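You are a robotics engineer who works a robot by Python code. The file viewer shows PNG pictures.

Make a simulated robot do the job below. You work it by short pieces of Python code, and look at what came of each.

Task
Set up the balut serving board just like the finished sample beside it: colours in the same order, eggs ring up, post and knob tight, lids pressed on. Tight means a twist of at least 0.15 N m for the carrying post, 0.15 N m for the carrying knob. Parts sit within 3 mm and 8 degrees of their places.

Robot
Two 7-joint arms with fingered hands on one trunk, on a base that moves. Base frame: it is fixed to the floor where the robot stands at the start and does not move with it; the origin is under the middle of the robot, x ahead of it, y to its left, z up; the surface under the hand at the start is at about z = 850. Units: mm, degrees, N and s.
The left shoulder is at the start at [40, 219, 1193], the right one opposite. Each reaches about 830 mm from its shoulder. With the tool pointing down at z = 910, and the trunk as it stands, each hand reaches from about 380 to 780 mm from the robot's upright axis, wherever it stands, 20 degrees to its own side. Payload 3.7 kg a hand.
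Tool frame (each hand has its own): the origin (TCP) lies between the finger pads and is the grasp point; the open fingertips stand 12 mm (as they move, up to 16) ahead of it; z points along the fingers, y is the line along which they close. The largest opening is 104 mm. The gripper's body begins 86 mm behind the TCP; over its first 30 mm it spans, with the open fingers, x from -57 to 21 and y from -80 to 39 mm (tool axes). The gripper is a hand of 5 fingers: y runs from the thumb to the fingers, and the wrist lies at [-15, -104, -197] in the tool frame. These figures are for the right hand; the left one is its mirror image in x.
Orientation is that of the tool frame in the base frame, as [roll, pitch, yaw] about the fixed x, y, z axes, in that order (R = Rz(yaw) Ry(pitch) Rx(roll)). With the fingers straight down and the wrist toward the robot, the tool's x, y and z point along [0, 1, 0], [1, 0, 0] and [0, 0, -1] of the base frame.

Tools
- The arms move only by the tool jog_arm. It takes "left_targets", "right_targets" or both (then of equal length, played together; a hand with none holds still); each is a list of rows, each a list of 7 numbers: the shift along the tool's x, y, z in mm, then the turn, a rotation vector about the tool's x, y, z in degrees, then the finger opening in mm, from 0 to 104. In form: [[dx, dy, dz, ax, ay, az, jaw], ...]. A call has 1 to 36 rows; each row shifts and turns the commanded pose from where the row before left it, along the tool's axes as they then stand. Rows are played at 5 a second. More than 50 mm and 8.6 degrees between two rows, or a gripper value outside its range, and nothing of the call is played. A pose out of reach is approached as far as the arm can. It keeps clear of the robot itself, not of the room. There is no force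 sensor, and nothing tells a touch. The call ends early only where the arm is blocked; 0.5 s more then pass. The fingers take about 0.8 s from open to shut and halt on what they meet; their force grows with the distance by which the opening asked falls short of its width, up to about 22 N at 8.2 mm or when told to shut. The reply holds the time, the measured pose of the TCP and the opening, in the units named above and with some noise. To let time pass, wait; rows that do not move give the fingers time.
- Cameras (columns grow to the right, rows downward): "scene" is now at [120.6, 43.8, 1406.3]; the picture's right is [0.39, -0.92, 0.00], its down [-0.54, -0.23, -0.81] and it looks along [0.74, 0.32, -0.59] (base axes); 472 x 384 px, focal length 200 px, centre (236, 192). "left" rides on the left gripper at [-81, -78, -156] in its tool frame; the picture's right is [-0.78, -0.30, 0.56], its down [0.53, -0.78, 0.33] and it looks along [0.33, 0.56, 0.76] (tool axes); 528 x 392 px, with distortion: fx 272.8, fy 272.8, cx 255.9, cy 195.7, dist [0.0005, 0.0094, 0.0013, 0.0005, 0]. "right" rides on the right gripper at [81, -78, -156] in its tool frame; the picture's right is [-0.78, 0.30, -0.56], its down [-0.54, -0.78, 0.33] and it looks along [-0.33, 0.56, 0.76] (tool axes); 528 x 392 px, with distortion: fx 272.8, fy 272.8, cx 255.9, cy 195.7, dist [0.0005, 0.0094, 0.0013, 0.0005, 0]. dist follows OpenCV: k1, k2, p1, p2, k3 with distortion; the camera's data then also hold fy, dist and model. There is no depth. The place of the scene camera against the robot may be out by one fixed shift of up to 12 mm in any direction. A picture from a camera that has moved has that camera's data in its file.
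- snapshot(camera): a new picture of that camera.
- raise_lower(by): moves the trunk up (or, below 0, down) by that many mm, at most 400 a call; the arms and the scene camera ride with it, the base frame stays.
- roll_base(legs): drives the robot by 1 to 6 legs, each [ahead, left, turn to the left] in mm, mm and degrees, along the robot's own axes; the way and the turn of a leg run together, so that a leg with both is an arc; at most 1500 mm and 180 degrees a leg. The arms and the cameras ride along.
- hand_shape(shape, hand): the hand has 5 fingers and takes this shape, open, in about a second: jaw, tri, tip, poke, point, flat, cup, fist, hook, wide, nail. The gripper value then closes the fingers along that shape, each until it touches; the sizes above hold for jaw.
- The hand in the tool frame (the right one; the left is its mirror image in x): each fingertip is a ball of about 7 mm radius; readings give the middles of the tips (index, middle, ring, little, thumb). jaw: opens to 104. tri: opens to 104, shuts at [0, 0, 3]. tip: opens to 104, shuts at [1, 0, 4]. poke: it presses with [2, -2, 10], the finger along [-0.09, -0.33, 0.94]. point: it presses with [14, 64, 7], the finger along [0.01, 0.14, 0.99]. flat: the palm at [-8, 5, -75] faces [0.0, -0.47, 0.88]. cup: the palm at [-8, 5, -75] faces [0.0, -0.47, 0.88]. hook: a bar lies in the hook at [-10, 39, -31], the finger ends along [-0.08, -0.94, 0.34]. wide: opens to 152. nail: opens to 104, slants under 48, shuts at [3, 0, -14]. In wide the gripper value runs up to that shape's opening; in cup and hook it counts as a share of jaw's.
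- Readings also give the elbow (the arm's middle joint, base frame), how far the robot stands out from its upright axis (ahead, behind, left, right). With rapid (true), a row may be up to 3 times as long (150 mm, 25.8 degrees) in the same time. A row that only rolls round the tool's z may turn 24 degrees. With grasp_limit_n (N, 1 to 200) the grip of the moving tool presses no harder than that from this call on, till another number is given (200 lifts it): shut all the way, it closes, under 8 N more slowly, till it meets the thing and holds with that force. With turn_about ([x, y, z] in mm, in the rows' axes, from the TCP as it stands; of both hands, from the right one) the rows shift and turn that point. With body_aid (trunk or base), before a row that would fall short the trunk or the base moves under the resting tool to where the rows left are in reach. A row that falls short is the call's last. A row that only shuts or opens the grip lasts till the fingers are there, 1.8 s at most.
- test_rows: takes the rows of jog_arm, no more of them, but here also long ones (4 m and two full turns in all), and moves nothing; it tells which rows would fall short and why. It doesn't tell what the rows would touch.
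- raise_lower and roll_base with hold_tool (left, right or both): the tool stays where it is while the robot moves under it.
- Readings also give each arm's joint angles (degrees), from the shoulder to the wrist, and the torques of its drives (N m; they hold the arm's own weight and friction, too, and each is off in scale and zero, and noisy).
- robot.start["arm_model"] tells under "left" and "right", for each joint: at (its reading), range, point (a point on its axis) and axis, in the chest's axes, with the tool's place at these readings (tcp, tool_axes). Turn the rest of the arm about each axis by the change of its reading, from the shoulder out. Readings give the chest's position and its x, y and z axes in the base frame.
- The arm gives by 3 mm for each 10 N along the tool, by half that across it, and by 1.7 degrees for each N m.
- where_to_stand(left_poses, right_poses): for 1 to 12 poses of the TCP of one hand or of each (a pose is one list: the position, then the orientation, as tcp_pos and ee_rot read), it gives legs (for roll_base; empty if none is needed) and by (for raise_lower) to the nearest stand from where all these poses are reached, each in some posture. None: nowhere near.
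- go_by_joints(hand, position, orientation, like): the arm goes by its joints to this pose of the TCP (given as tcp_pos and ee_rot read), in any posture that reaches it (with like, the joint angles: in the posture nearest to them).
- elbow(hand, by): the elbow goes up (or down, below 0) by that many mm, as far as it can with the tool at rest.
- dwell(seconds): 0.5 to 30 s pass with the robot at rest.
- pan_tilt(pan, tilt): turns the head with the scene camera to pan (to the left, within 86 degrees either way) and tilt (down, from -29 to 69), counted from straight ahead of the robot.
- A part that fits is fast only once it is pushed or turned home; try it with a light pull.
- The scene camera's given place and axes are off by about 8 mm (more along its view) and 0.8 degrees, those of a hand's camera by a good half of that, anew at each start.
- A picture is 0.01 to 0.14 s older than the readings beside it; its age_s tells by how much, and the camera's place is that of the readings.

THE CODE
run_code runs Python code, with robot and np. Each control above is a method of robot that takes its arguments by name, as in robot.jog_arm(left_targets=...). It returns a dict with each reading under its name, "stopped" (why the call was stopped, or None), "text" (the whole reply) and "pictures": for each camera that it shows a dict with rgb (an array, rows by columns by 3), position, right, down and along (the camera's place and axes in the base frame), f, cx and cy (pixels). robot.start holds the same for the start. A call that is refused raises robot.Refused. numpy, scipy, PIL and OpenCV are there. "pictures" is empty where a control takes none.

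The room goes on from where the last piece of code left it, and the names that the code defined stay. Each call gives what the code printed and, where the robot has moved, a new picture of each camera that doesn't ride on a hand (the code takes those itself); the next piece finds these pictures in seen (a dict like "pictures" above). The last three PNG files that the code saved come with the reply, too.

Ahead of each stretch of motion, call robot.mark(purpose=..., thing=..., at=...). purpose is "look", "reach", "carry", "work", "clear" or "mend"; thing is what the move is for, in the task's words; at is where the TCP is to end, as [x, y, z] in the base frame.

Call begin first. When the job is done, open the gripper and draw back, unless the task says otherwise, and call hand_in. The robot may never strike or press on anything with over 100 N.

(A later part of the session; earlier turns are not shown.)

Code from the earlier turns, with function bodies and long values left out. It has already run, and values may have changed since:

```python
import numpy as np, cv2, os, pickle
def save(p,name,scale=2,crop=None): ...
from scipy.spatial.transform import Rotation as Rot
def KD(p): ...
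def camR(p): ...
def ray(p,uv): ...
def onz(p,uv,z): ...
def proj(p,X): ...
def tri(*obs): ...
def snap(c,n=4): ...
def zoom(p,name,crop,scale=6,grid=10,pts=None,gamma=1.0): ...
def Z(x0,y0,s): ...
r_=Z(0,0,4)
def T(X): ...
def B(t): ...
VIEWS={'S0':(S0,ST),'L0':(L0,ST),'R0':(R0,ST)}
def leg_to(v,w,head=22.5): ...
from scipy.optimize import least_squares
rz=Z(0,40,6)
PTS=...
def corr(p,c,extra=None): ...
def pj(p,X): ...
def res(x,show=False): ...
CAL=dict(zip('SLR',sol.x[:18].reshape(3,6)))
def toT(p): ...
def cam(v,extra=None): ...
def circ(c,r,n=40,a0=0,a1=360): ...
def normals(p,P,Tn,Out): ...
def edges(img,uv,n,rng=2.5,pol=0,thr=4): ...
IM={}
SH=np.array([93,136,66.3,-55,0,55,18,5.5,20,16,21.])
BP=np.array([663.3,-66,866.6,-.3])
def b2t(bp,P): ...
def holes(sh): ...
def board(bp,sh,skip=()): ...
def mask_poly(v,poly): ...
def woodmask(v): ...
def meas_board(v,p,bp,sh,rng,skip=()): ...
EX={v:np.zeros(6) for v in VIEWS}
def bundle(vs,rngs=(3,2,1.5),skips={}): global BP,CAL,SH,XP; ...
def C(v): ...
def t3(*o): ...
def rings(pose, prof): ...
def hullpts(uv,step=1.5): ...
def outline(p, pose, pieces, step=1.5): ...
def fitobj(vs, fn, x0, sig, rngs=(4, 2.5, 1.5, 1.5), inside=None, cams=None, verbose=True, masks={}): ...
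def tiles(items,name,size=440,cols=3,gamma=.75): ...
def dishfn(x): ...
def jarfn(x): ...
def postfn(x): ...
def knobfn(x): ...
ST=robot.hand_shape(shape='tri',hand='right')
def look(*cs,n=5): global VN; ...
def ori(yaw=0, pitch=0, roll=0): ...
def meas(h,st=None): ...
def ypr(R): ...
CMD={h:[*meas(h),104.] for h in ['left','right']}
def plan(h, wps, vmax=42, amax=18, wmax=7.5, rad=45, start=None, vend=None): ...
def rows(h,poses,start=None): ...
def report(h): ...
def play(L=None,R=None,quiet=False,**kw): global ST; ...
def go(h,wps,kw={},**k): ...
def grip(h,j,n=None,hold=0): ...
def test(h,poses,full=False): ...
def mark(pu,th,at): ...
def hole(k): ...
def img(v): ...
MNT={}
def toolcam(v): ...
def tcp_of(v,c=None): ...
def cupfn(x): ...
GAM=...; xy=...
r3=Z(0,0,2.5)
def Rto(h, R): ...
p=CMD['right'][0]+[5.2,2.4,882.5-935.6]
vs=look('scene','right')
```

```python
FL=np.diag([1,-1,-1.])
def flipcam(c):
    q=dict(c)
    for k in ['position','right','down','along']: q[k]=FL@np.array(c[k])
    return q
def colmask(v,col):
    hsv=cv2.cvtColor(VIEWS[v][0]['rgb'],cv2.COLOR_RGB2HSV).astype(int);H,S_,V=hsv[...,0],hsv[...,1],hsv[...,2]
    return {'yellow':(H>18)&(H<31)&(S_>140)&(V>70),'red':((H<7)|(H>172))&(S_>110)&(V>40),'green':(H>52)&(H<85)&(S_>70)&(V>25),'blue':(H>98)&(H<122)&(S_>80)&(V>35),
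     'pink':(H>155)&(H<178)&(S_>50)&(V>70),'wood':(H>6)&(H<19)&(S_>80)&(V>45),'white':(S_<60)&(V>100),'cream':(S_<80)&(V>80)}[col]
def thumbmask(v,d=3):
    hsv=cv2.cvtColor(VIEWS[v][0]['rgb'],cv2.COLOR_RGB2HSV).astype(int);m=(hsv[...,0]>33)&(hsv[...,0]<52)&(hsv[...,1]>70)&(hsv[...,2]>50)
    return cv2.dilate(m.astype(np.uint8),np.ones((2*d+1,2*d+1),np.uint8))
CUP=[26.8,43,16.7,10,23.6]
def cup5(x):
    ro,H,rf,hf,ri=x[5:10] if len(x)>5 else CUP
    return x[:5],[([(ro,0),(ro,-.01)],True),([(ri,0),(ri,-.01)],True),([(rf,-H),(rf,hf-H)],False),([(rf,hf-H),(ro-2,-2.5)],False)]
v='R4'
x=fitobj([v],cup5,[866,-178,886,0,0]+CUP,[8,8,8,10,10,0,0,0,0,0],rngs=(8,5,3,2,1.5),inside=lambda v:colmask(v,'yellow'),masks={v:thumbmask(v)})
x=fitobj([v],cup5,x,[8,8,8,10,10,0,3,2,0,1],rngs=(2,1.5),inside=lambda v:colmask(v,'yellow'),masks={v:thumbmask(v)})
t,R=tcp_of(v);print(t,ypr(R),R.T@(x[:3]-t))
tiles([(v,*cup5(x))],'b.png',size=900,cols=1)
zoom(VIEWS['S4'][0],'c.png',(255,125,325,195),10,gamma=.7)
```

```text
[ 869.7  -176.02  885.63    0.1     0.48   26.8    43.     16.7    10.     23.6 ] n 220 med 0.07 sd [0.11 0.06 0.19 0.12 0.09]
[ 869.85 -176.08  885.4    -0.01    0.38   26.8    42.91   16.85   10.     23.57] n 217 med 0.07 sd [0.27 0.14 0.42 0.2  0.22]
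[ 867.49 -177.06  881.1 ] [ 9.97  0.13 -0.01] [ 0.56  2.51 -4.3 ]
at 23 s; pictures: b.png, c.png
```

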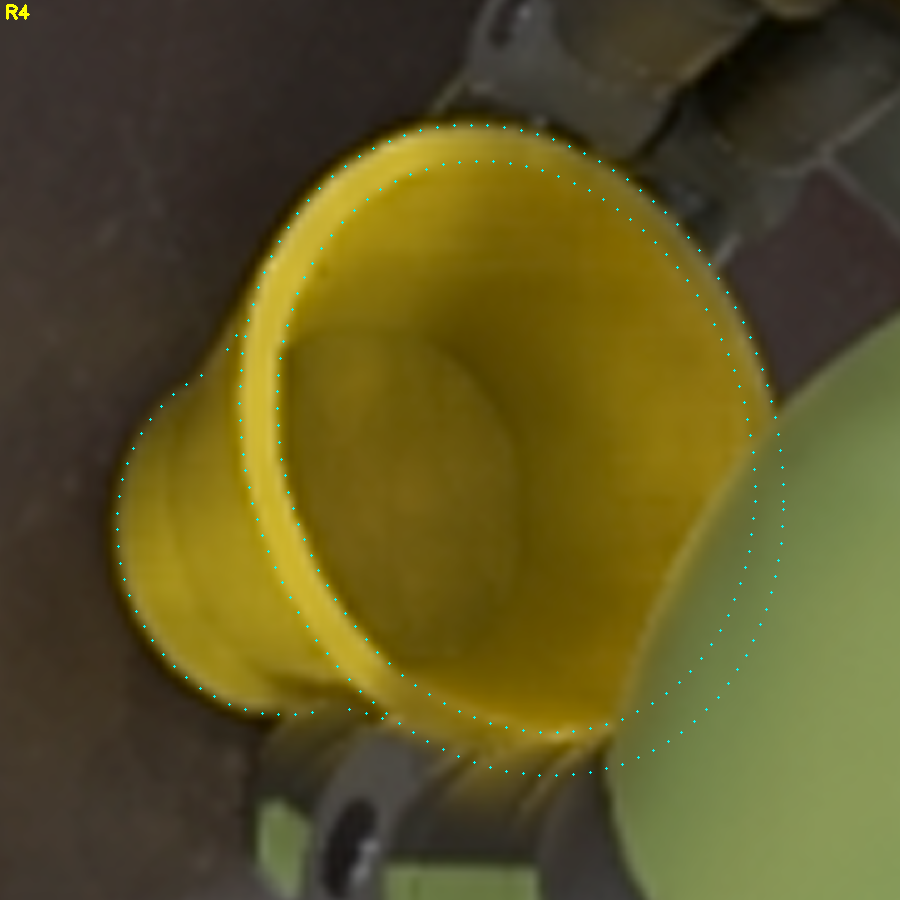

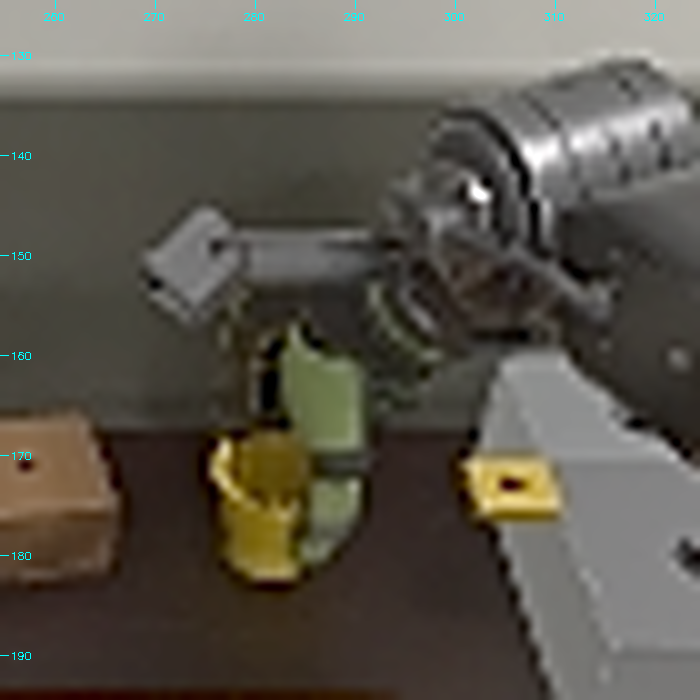

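```python
off=np.array([0.56,2.5,-4.3]);Rg=ori(22)
tgt=hole('F1')+[0,0,43+9]-Rg@off
mark('carry','yellow egg cup',tgt-[0,0,18])
p=CMD['right'][0]
go('right',[(p+[0,0,70],None,0),(tgt+[0,0,45],Rg,0),(tgt,None,0,25)])
vs=look('scene','right','left');print(vs,ST['time_s'])
zoom(VIEWS[vs[1]][0],'a.png',(0,0,528,392),2.5,grid=20,gamma=.7,pts=pj(C(vs[1]),board(BP,SH)[0]))
zoom(VIEWS[vs[0]][0],'b.png',(180,150,330,260),8,gamma=.7)
```

```text
right meas [604.    30.37 913.9 ] [21.5 -0.  -0.3] cmd [608.36  31.56 914.83] [22. -0.  0.] open 34.0 J [74.6, 20.6, -88.3, 107.1, -139.2, 75.8, -111.4]
['S5', 'R5', 'L5'] 34.0
at 34 s; pictures: scene, a.png, b.png
```

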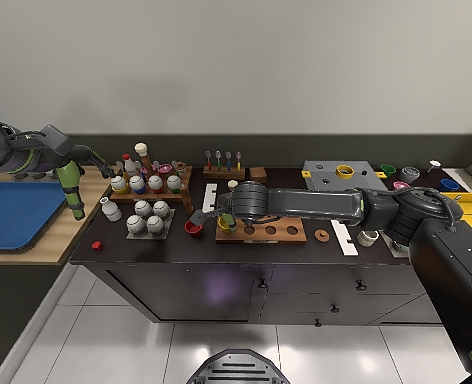

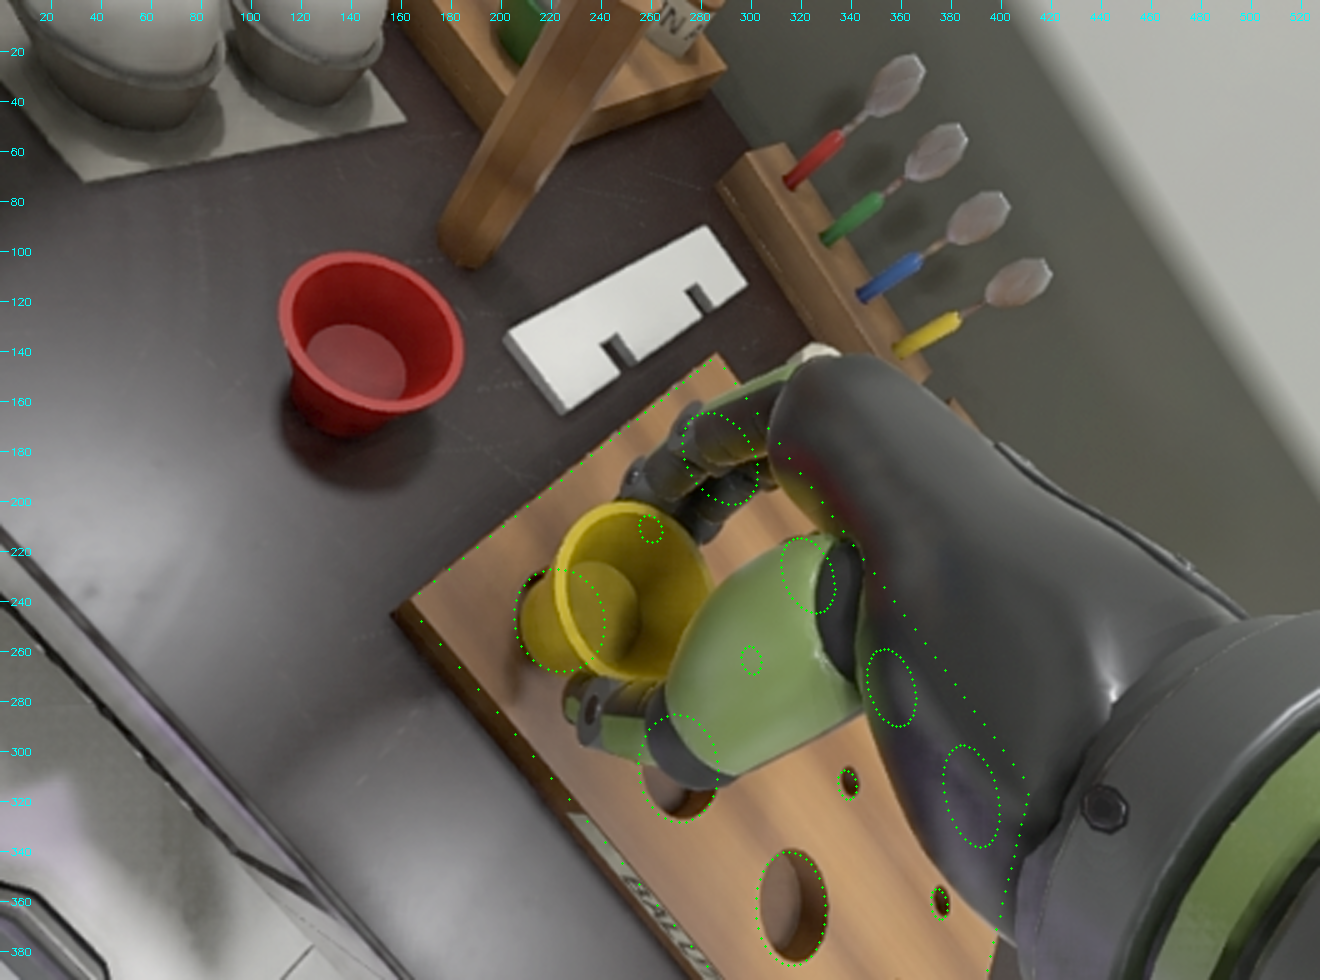

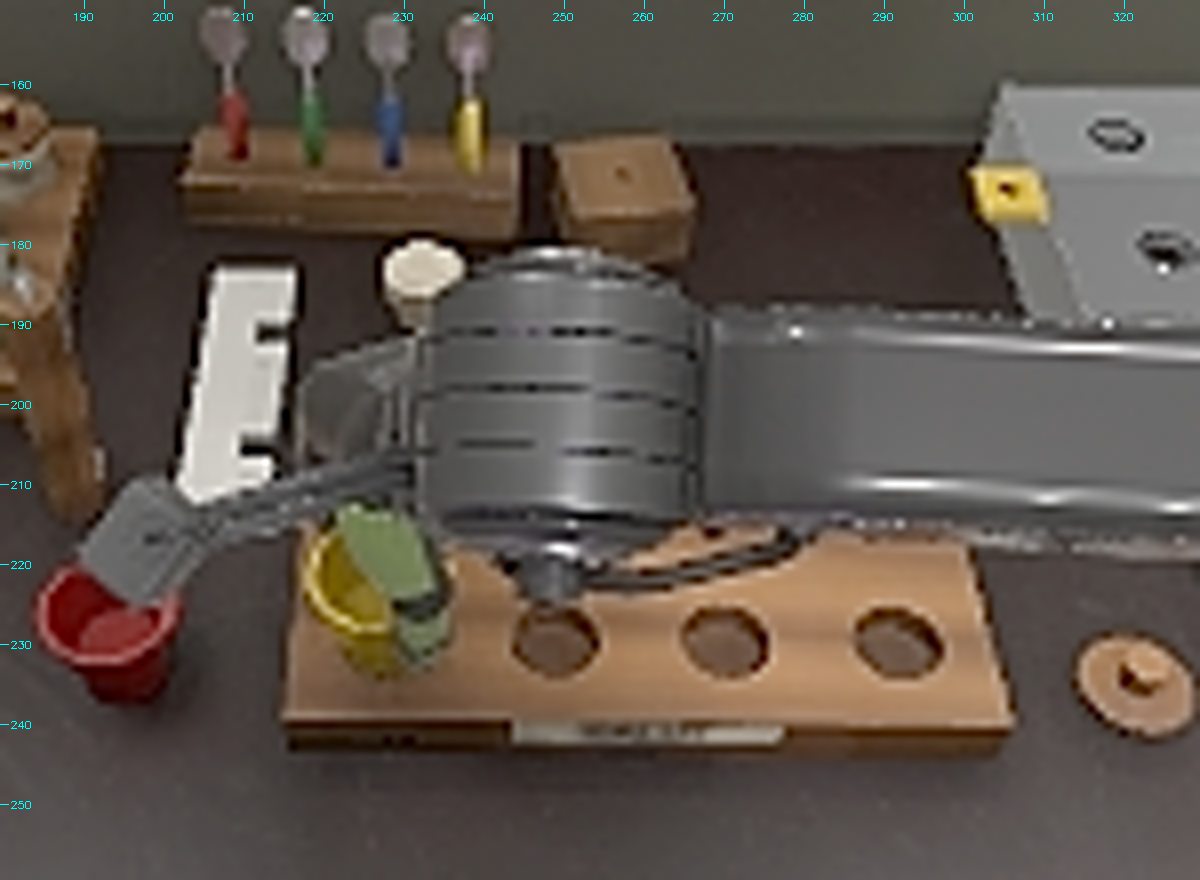

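```python
r5=Z(0,0,2.5)
PTS['block'].append(('R3',r3(339,396)))
PTS['blkT']=[('R3',r3(363,516)),('R1',rz(1322,1130)),('R0',r_(314,268))]
PTS['rackT']=[('R3',r3(172,301)),('R1',rz(1086,940))]
PTS['st1a'].append(('R5',r5(708,225)));PTS['st1d'].append(('R5',r5(748,284)));PTS['st1c'].append(('R5',r5(508,329)));PTS['st1b'].append(('R5',r5(570,406)))
PTS['sBR'].append(('R5',r5(725,66)))
PTS['st1b']=[a for a in PTS['st1b'] if a[0] in('R5','R1')]
del PTS['yellow']
for k in ['FL','FR','BL','BR']: del PTS[k]
names=list(PTS)
for v in VIEWS: EX.setdefault(v,np.zeros(6))
XP=np.array([tri(*[(C(v),uv) for v,uv in PTS[n]])[0] for n in names])
SK={'R5':('B1','B2','B3','B4','M1','M2'),'R3':tuple(holes(SH)),'R1':('B4',)}
bundle(['S0','L0','R0','S1','L1','R1','R3','R5'],(2.5,1.5),SK)
for n,X in zip(names,XP):print(n,X)
v='R5'
t,R=tcp_of(v);x=fitobj([v],cup5,[*(t+R@off),0,0]+CUP,[8,8,8,10,10,0,0,0,0,0],rngs=(6,4,3,2,1.5),inside=lambda v:colmask(v,'yellow'),masks={v:thumbmask(v)})
print(t,ypr(R),R.T@(x[:3]-t),ST['right_fingertips'])
tiles([(v,*cup5(x))],'b.png',size=900,cols=1)
zoom(VIEWS[v][0],'a.png',(140,130,400,392),4.5,grid=20,gamma=.7,pts=pj(C(v),board(BP,SH)[0]))
```

```text
S0 455 0.10 [-0.18  0.03  0.14 -0.   -0.    0.01]
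L0 460 0.25 [ 0.48  0.18  0.06  0.04 -0.07  0.07]
R0 229 0.09 [-0.11  0.26  0.32  0.02  0.    0.03]
S1 459 0.11 [ 0.09 -0.03 -0.2   0.01  0.    0.01]
L1 119 0.08 [-0.35 -0.23  0.02 -0.02  0.03 -0.06]
R1 324 0.16 [ 0.19 -0.15  0.04 -0.02 -0.03  0.02]
R3 10 0.04 [-0.15 -0.08  0.03 -0.01  0.01  0.01]
R5 139 0.11 [ 0.02  0.01 -0.4  -0.01 -0.   -0.06]
{'S': array([-0.31,  5.04, -2.46, -0.1 , -0.75, -0.09]), 'L': array([-2.6 ,  0.33, -0.31,  0.01, -0.56,  0.03]), 'R': array([-1.1 ,  2.08, -2.32, -0.05,  0.25, -0.08])} [664.01 -65.04 869.35  -0.37] [ 92.28 135.34  66.05 -56.21  -2.22  53.73  17.     5.25  21.25  16.89  21.34]
h4 [ 661.1  -163.98  869.8 ]
h3 [661.8  -97.88 869.47]
h2 [662.03 -31.63 869.75]
h1 [662.64  34.22 869.98]
block [880.27 -76.13 878.03]
st1a [840.99 127.67 850.64]
st1b [680.68  89.8  851.67]
st1c [676.95 129.37 853.49]
st1d [839.75  87.3  851.04]
st2a [ 695.71 -304.36  852.98]
st2b [ 695.01 -344.18  853.22]
st2c [ 536.83 -306.8   845.85]
sBR [929.02 198.67 870.28]
blkT [ 853.11 -108.37  880.23]
rackT [872.36 -22.07 869.51]
[605.28  33.13 916.77  -1.29   0.16  26.8   43.    16.7   10.    23.6 ] n 197 med 0.09 sd [0.13 0.05 0.21 0.11 0.1 ]
[604.37  30.48 912.68] [21.5  -0.07 -0.34] [ 2.11  1.81 -4.1 ] [[9.4, 24.1, 4.0], [-9.2, 21.9, 4.0], [-24.5, -5.4, -65.4], [-37.2, -5.7, -71.0], [-1.3, -26.3, 2.8]]
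at 34 s; pictures: b.png, a.png
```

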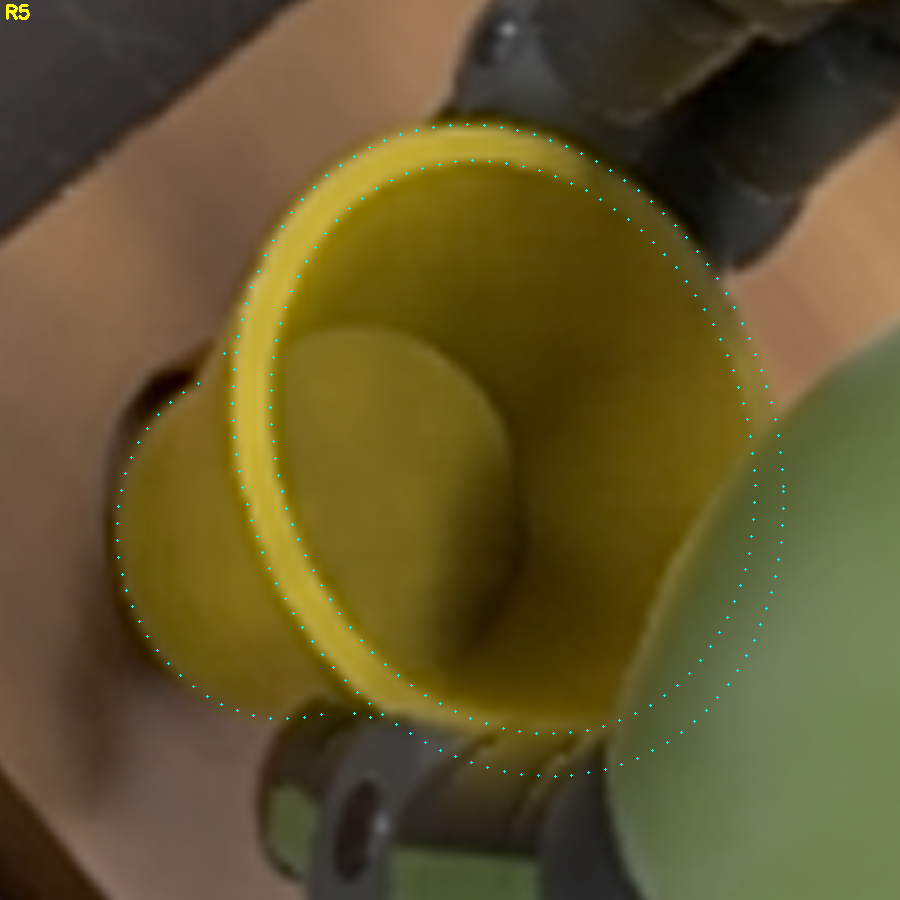

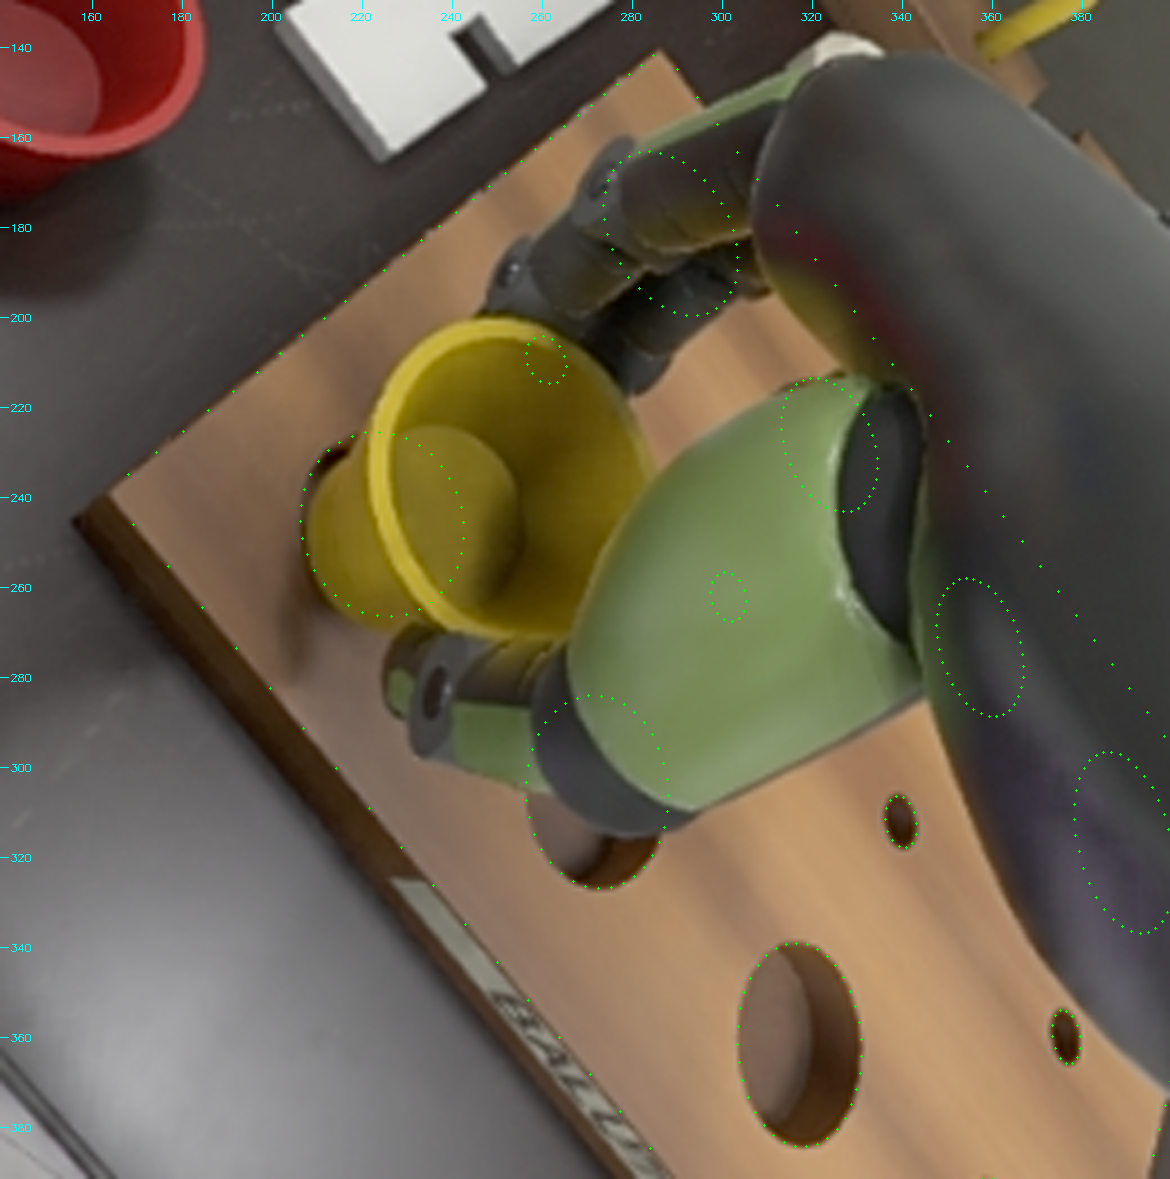

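```python
xy=fitobj(['R0','R1','R3'],cupfn,[864,-176,845,26.5,42,16.5,10,23.4],[5,5,3,3,3,3,0,2],rngs=(4,2,1.5,1.2))
xr=fitobj(['L0','L1','R5'],cupfn,[611,139,845,26.5,42,16.5,10,23.4],[5,5,3,3,3,3,0,2],rngs=(4,2,1.5,1.2))
xr2=fitobj(['R5'],cupfn,xr,[5,5,0,3,0,3,0,2],rngs=(2,1.5,1.2))
# pocket depth
for k in ['F3']:
    c=hole(k);z=Z(140,130,4.5)
    for uv in [z(812,1040),z(804,990),z(800,1095)]:
        o,d=ray(C('R5'),uv);ts=np.linspace(150,400,5000);P_=o+ts[:,None]*d;r=np.hypot(*(P_[:,:2]-c[:2]).T);i=np.where(r<17)[0][-1];print('bottom z',P_[i,2])
z=Z(140,130,4.5)
# board bottom corner
cfl=b2t(BP,[[-SH[0],SH[1],0]])[0][0];o,d=ray(C('R5'),z(72,522));t=np.dot((cfl-o)[:2],d[:2])/np.dot(d[:2],d[:2]);print(cfl,o+t*d)
tiles([('R5',*cupfn(xr)),('R3',*cupfn(xy))],'b.png',size=600,cols=2)
```

```text
[ 863.49 -176.3   842.8    26.59   43.19   16.64   10.     26.59] n 559 med 0.14 sd [0.1  0.07 0.49 0.04 0.49]
[610.4  138.91 844.52  26.34  42.53  16.35  10.    22.95] n 609 med 0.17 sd [0.06 0.03 0.53 0.03 0.52]
[610.39 138.93 844.52  26.25  42.53  16.47  10.    23.03] n 287 med 0.06 sd [0.03 0.02 0.02 0.1  0.03]
bottom z 855.9963260922716
bottom z 855.9944013610815
bottom z 855.8873939124517
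[572.59  70.88 869.35] [572.49  69.87 847.94]
at 34 s; pictures: b.png
```

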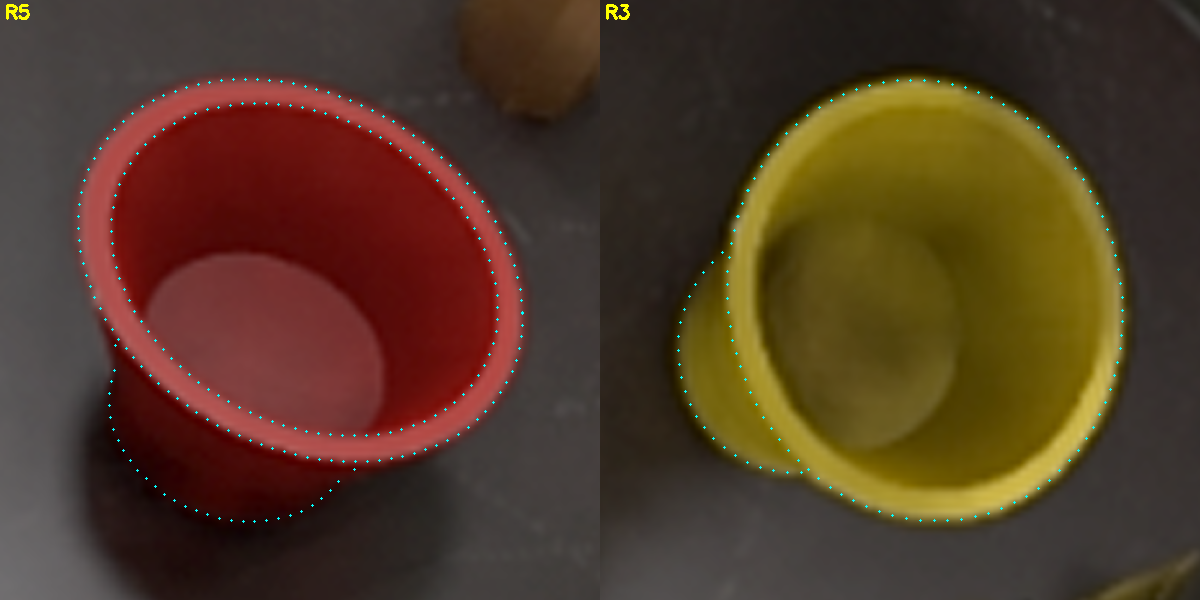

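```python
CUP=[26.45,42.5,16.45,10,23.2];ZT=845.3;POCK=13.6
def tiltR(x): return Rot.from_rotvec(np.radians([x[3],x[4],0])).as_matrix()
def refine(v,skip=(),rngs=(3,1.5),sig=(.8,.8,.8,.1,.1,.1),extra_mask=None):
    ex=np.zeros(6);TV=toT(VIEWS[v][0])
    for rng in rngs:
        E,n,ok=meas_board(v,corr(TV,CAL[v[0]],ex),BP,SH,rng,skip);P=board(BP,SH,skip)[0]
        def f(y):
            e=((pj(corr(TV,CAL[v[0]],y),P[ok])-E[ok])*n[ok]).sum(1);return np.r_[np.sign(e)*np.sqrt(np.log1p((e/.35)**2))*.7,y/sig]
        ex=least_squares(f,ex).x
    e=((pj(corr(TV,CAL[v[0]],ex),P[ok])-E[ok])*n[ok]).sum(1);EX[v]=ex;print(v,'board pts',ok.sum(),'med %.2f'%np.median(abs(e)),ex)
def corr_pose(h,v,x,low,target,level=1.0):
    # x: pose of the held thing (table frame), low: its point (own frame) that is to go to target
    t,R=tcp_of(v);dR=Rot.from_rotvec(-level*np.radians([x[3],x[4],0])).as_matrix();f=x[:3]+tiltR(x)@np.array(low,float)
    t2=np.array(target)-dR@(f-t);print('foot',f,'err',f-np.array(target),'move',t2-t)
    return CMD[h][0]+t2-t,dR@CMD[h][1]
v='R5';x=fitobj([v],cup5,[*x[:5]]+CUP,[8,8,8,10,10,0,0,0,0,0],rngs=(2,1.5),inside=lambda v:colmask(v,'yellow'),masks={v:thumbmask(v)})
p,Rg=corr_pose('right',v,x,[0,0,-CUP[1]],hole('F1')+[0,0,2])
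go('right',[(p,Rg,0)])
v=look('right');refine(v,SK['R5']+('F1',))
x=fitobj([v],cup5,[*(hole('F1')+[0,0,44.5]),0,0]+CUP,[8,8,8,10,10,0,0,0,0,0],rngs=(3,2,1.5),inside=lambda v:colmask(v,'yellow'),masks={v:thumbmask(v)})
p,Rg=corr_pose('right',v,x,[0,0,-CUP[1]],hole('F1')+[0,0,0])
zoom(VIEWS[v][0],'a.png',(190,190,300,300),10,grid=20,gamma=.7,pts=np.vstack([pj(C(v),board(BP,SH)[0])]))
```

```text
[603.79  33.76 918.87  -1.3    0.11  26.45  42.5   16.45  10.    23.2 ] n 197 med 0.09 sd [0.13 0.05 0.22 0.11 0.1 ]
foot [603.71  32.8  876.38] err [-4.72 -1.58  5.04] move [ 4.65  0.76 -5.1 ]
right meas [611.3   30.49 907.8 ] [21.9  0.3  0.7] cmd [613.    32.32 909.73] [21.99  0.59  1.16] open 34.2 J [73.8, 21.2, -88.2, 106.1, -139.6, 73.3, -112.2]
R6 board pts 124 med 0.12 [ 0.35 -0.1  -0.7   0.05 -0.03 -0.02]
[608.79  34.04 914.31  -0.25   0.59  26.45  42.5   16.45  10.    23.2 ] n 196 med 0.10 sd [0.18 0.05 0.28 0.13 0.16]
foot [608.35  33.86 871.82] err [-0.07 -0.52  2.47] move [-0.3   0.37 -2.47]
at 35 s; pictures: scene, a.png
```

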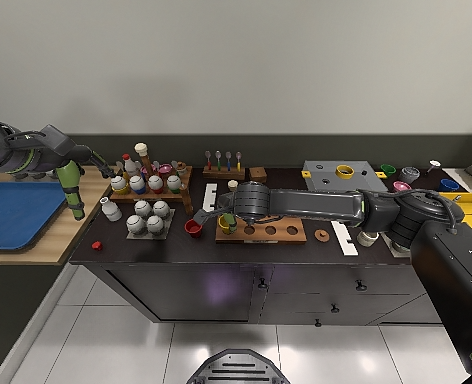

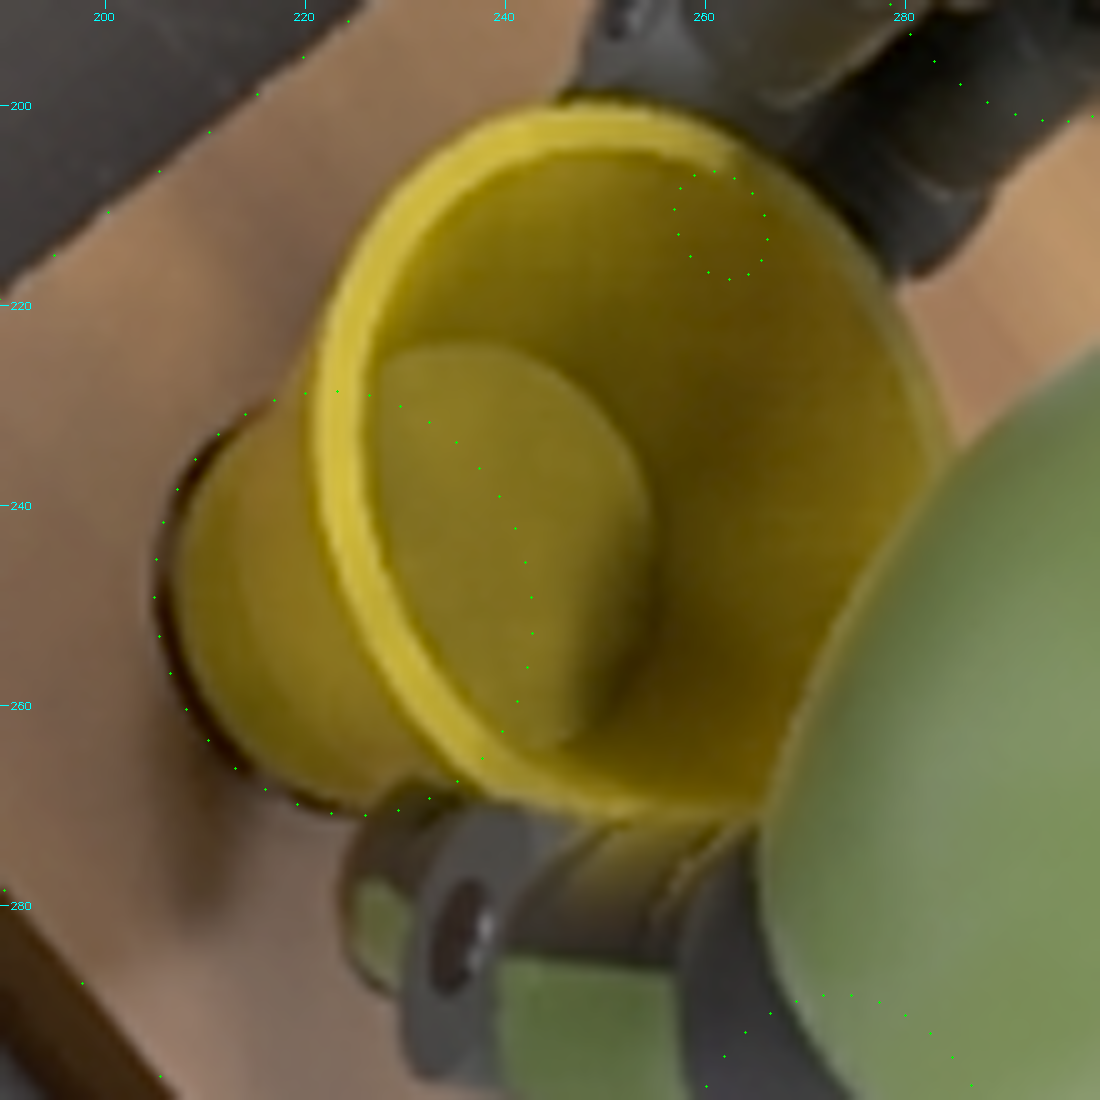

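```python
go('right',[(p+[0,0,1],Rg,0,8),(p-[0,0,POCK+.3],None,0,7)])
def fitcup(v,col,x0,rngs=(4,2.5,1.5)):
    return fitobj([v] if isinstance(v,str) else v,cup5,[*x0[:3],0,0]+CUP,[8,8,8,10,10,0,0,0,0,0],rngs=rngs,inside=lambda v:colmask(v,col),masks={k:thumbmask(k) for k in ([v] if isinstance(v,str) else v) if col!='green' or True})
v=look('right');refine(v,SK['R5']+('F1',))
x=fitcup(v,'yellow',hole('F1')+[0,0,29]);t,R=tcp_of(v);print(R.T@(x[:3]-t),x[:3]-hole('F1'),ST['right_joint torques'])
zoom(VIEWS[v][0],'a.png',(190,190,300,300),8,grid=20,gamma=.7,pts=np.vstack([pj(C(v),board(BP,SH)[0])]))
```

```text
right meas [611.36  32.19 893.3 ] [21.89  0.9   0.9 ] cmd [612.71  32.68 893.35] [21.99  1.23  1.17] open 34.6 J [72.1, 21.0, -89.4, 104.9, -142.1, 71.4, -111.5]
R7 board pts 104 med 0.13 [-0.79 -0.94 -1.14 -0.01  0.01 -0.1 ]
[612.29  34.75 895.27  -0.03  -1.54  26.45  42.5   16.45  10.    23.2 ] n 182 med 0.09 sd [0.32 0.07 0.47 0.28 0.32]
[ 1.94  2.31 -3.54] [ 3.86  0.37 25.93] [16.55, -2.3, 7.29, 1.11, -0.45, -0.45, 0.1]
at 37 s; pictures: scene, a.png
```

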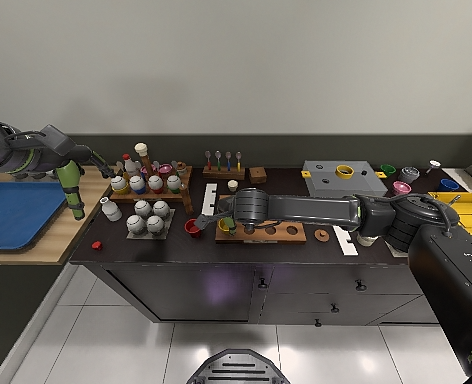

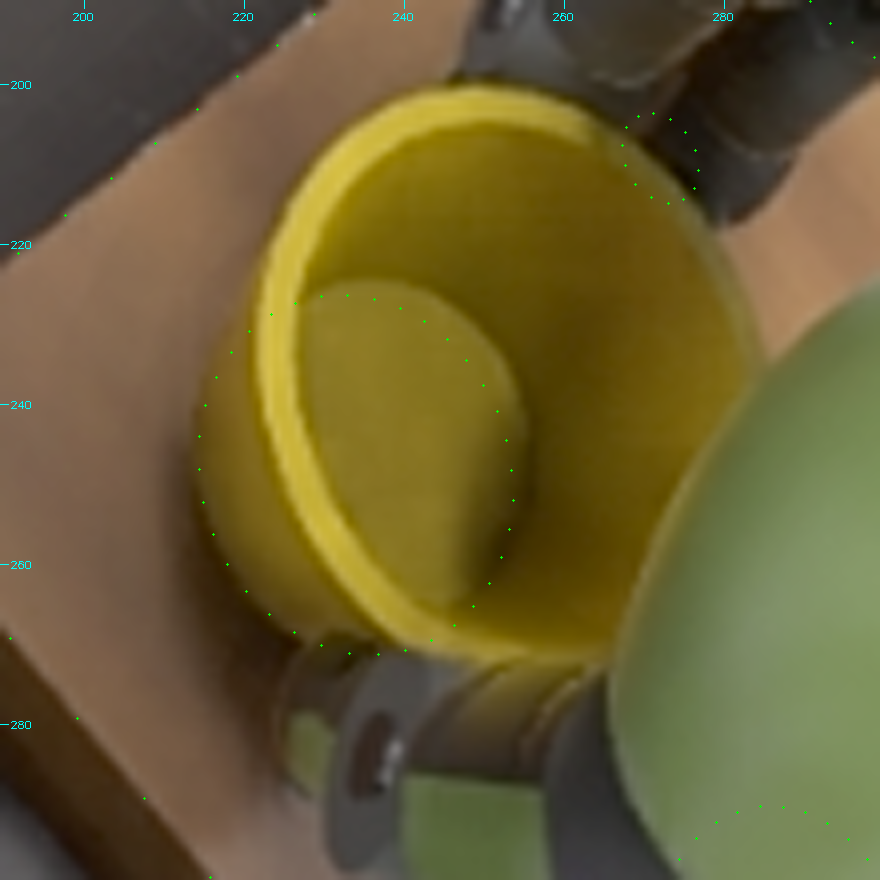

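```python
def bias(h): return CMD[h][0]-meas(h)[0]
mark('clear','yellow egg cup',CMD['right'][0]+[0,0,50])
grip('right',70)
mark('reach','red egg cup',[610.4,138.9,884])
p=CMD['right'][0];bs=np.array([2.5,1.,0.5])
go('right',[(p+[0,0,48],None,72),(np.array([610.4,138.9,935])+bs-ori(20)@[.5,1.5,0],ori(20,.2,.2),72)])
vs=look('scene','right');print(vs,ST['time_s']);v=vs[1];refine(v)
x=fitcup(v,'red',[610.4,138.9,887]);t,R=tcp_of(v);print(t,ypr(R),R.T@(x[:3]-t))
zoom(VIEWS[v][0],'a.png',(0,0,528,392),2.5,grid=20,gamma=.7,pts=pj(C(v),board(BP,SH)[0]))
```

```text
right meas [610.76  33.09 892.4 ] [21.88  0.9   1.  ] cmd [612.71  32.68 893.35] [21.99  1.23  1.17] open 69.5 J [72.0, 21.0, -89.4, 104.9, -142.3, 71.3, -111.4]
tips [[8.8, 42.4, 3.8], [-9.2, 42.0, 4.2], [-24.2, -7.4, -55.8], [-36.6, -7.6, -62.8], [0.5, -43.0, 2.7]]
right meas [610.2  138.64 934.6 ] [19.5 -0.  -0.3] cmd [611.66 138.92 935.5 ] [20.   0.2  0.2] open 70.4 J [77.6, 0.8, -87.3, 90.3, -137.5, 79.8, -108.2]
['S8', 'R8'] 49.5
R8 board pts 47 med 0.07 [-0.64  0.3  -0.84  0.09  0.07 -0.08]
[610.86 138.89 886.25   0.08   0.08  26.45  42.5   16.45  10.    23.2 ] n 241 med 0.06 sd [0.14 0.08 0.29 0.22 0.23]
[609.08 139.32 933.69] [19.46 -0.   -0.03] [-0.98  1.54 47.43]
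at 49 s; pictures: scene, a.png
```

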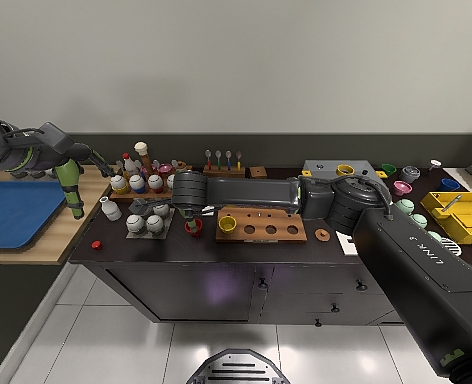

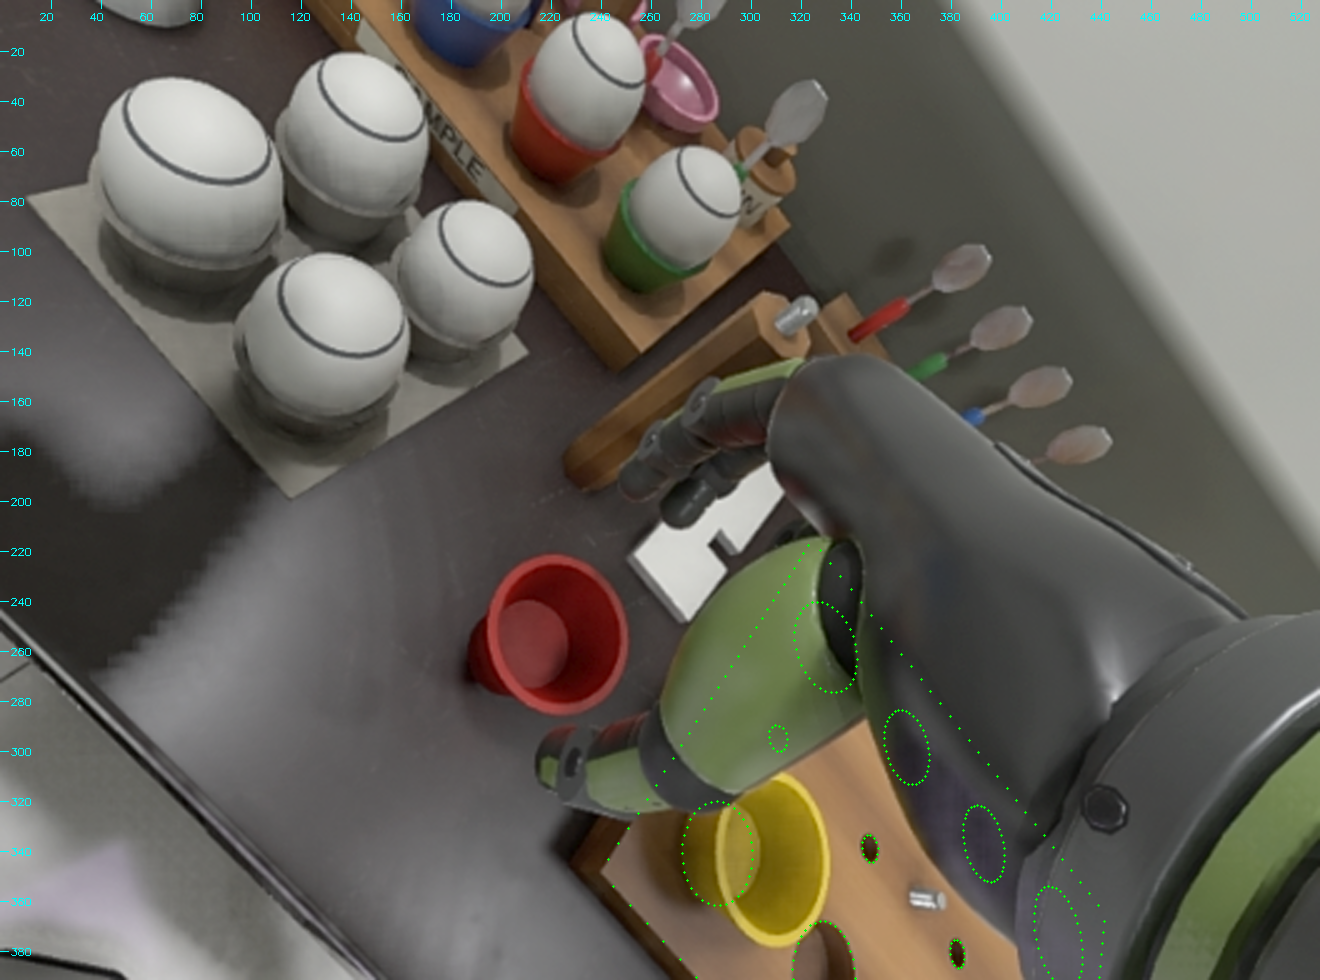

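```python
def down_to(h,v,X,off,Rg=None):
    # commanded position that puts table point X at 'off' in the tool frame
    t,R=tcp_of(v);return CMD[h][0]+(np.array(X)-(R if Rg is None else Rg)@np.array(off,float)-t)
p=down_to('right',v,x[:3],[1.3,1.5,-3.5])
go('right',[(p+[0,0,20],None,72),(p,None,70,20)])
grip('right',0,8)
off=np.array([1.3,2.5,-4.]);Rg=ori(12,.5,.5)
tgt=hole('F3')+[0,0,CUP[1]+7]-Rg@off+[2,1,0.5]
mark('carry','red egg cup',tgt-[0,0,20])
go('right',[(p+[0,0,78],None,0),(tgt+[0,0,45],Rg,0),(tgt,None,0,25)])
v=look('right');refine(v,('F3',));t,R=tcp_of(v)
x=fitcup(v,'red',t+R@off);print(R.T@(x[:3]-t))
p,Rg=corr_pose('right',v,x,[0,0,-CUP[1]],hole('F3'))
zoom(VIEWS[v][0],'a.png',(60,60,400,392),3.5,grid=20,gamma=.7,pts=np.vstack([pj(C(v),board(BP,SH)[0])]+[a for a,_ in outline(C(v),*cup5(x),3)]))
```

```text
right meas [610.57 136.65 880.4 ] [19.5 -0.  -0.2] cmd [612.46 136.76 884.57] [20.   0.2  0.2] open 69.9 J [73.1, 1.0, -91.8, 87.8, -142.3, 74.7, -106.5]
right meas [610.72 136.48 880.6 ] [19.5 -0.  -0.2] cmd [612.46 136.76 884.57] [20.   0.2  0.2] open 35.2 J [73.1, 1.0, -91.8, 87.8, -142.3, 74.6, -106.5]
tips [[9.3, 24.3, 4.1], [-8.3, 22.2, 3.8], [-25.6, -7.2, -57.9], [-36.0, -8.1, -63.2], [0.0, -28.0, 2.9]]
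right meas [605.32 -99.2  913.2 ] [11.7  0.4  0.4] cmd [607.44 -98.46 915.31] [12.   0.5  0.5] open 34.7 J [72.9, 42.1, -86.3, 119.3, -139.6, 74.3, -109.9]
R9 board pts 242 med 0.16 [-1.09 -0.58 -0.8   0.02  0.02 -0.1 ]
[603.06 -96.8  920.61  -0.88   0.31  26.45  42.5   16.45  10.    23.2 ] n 212 med 0.11 sd [0.13 0.06 0.2  0.22 0.11]
[ 2.52  0.16 -7.35]
foot [602.83 -97.45 878.12] err [-4.76  0.25  8.77] move [ 4.57 -0.79 -8.8 ]
at 67 s; pictures: scene, a.png
```

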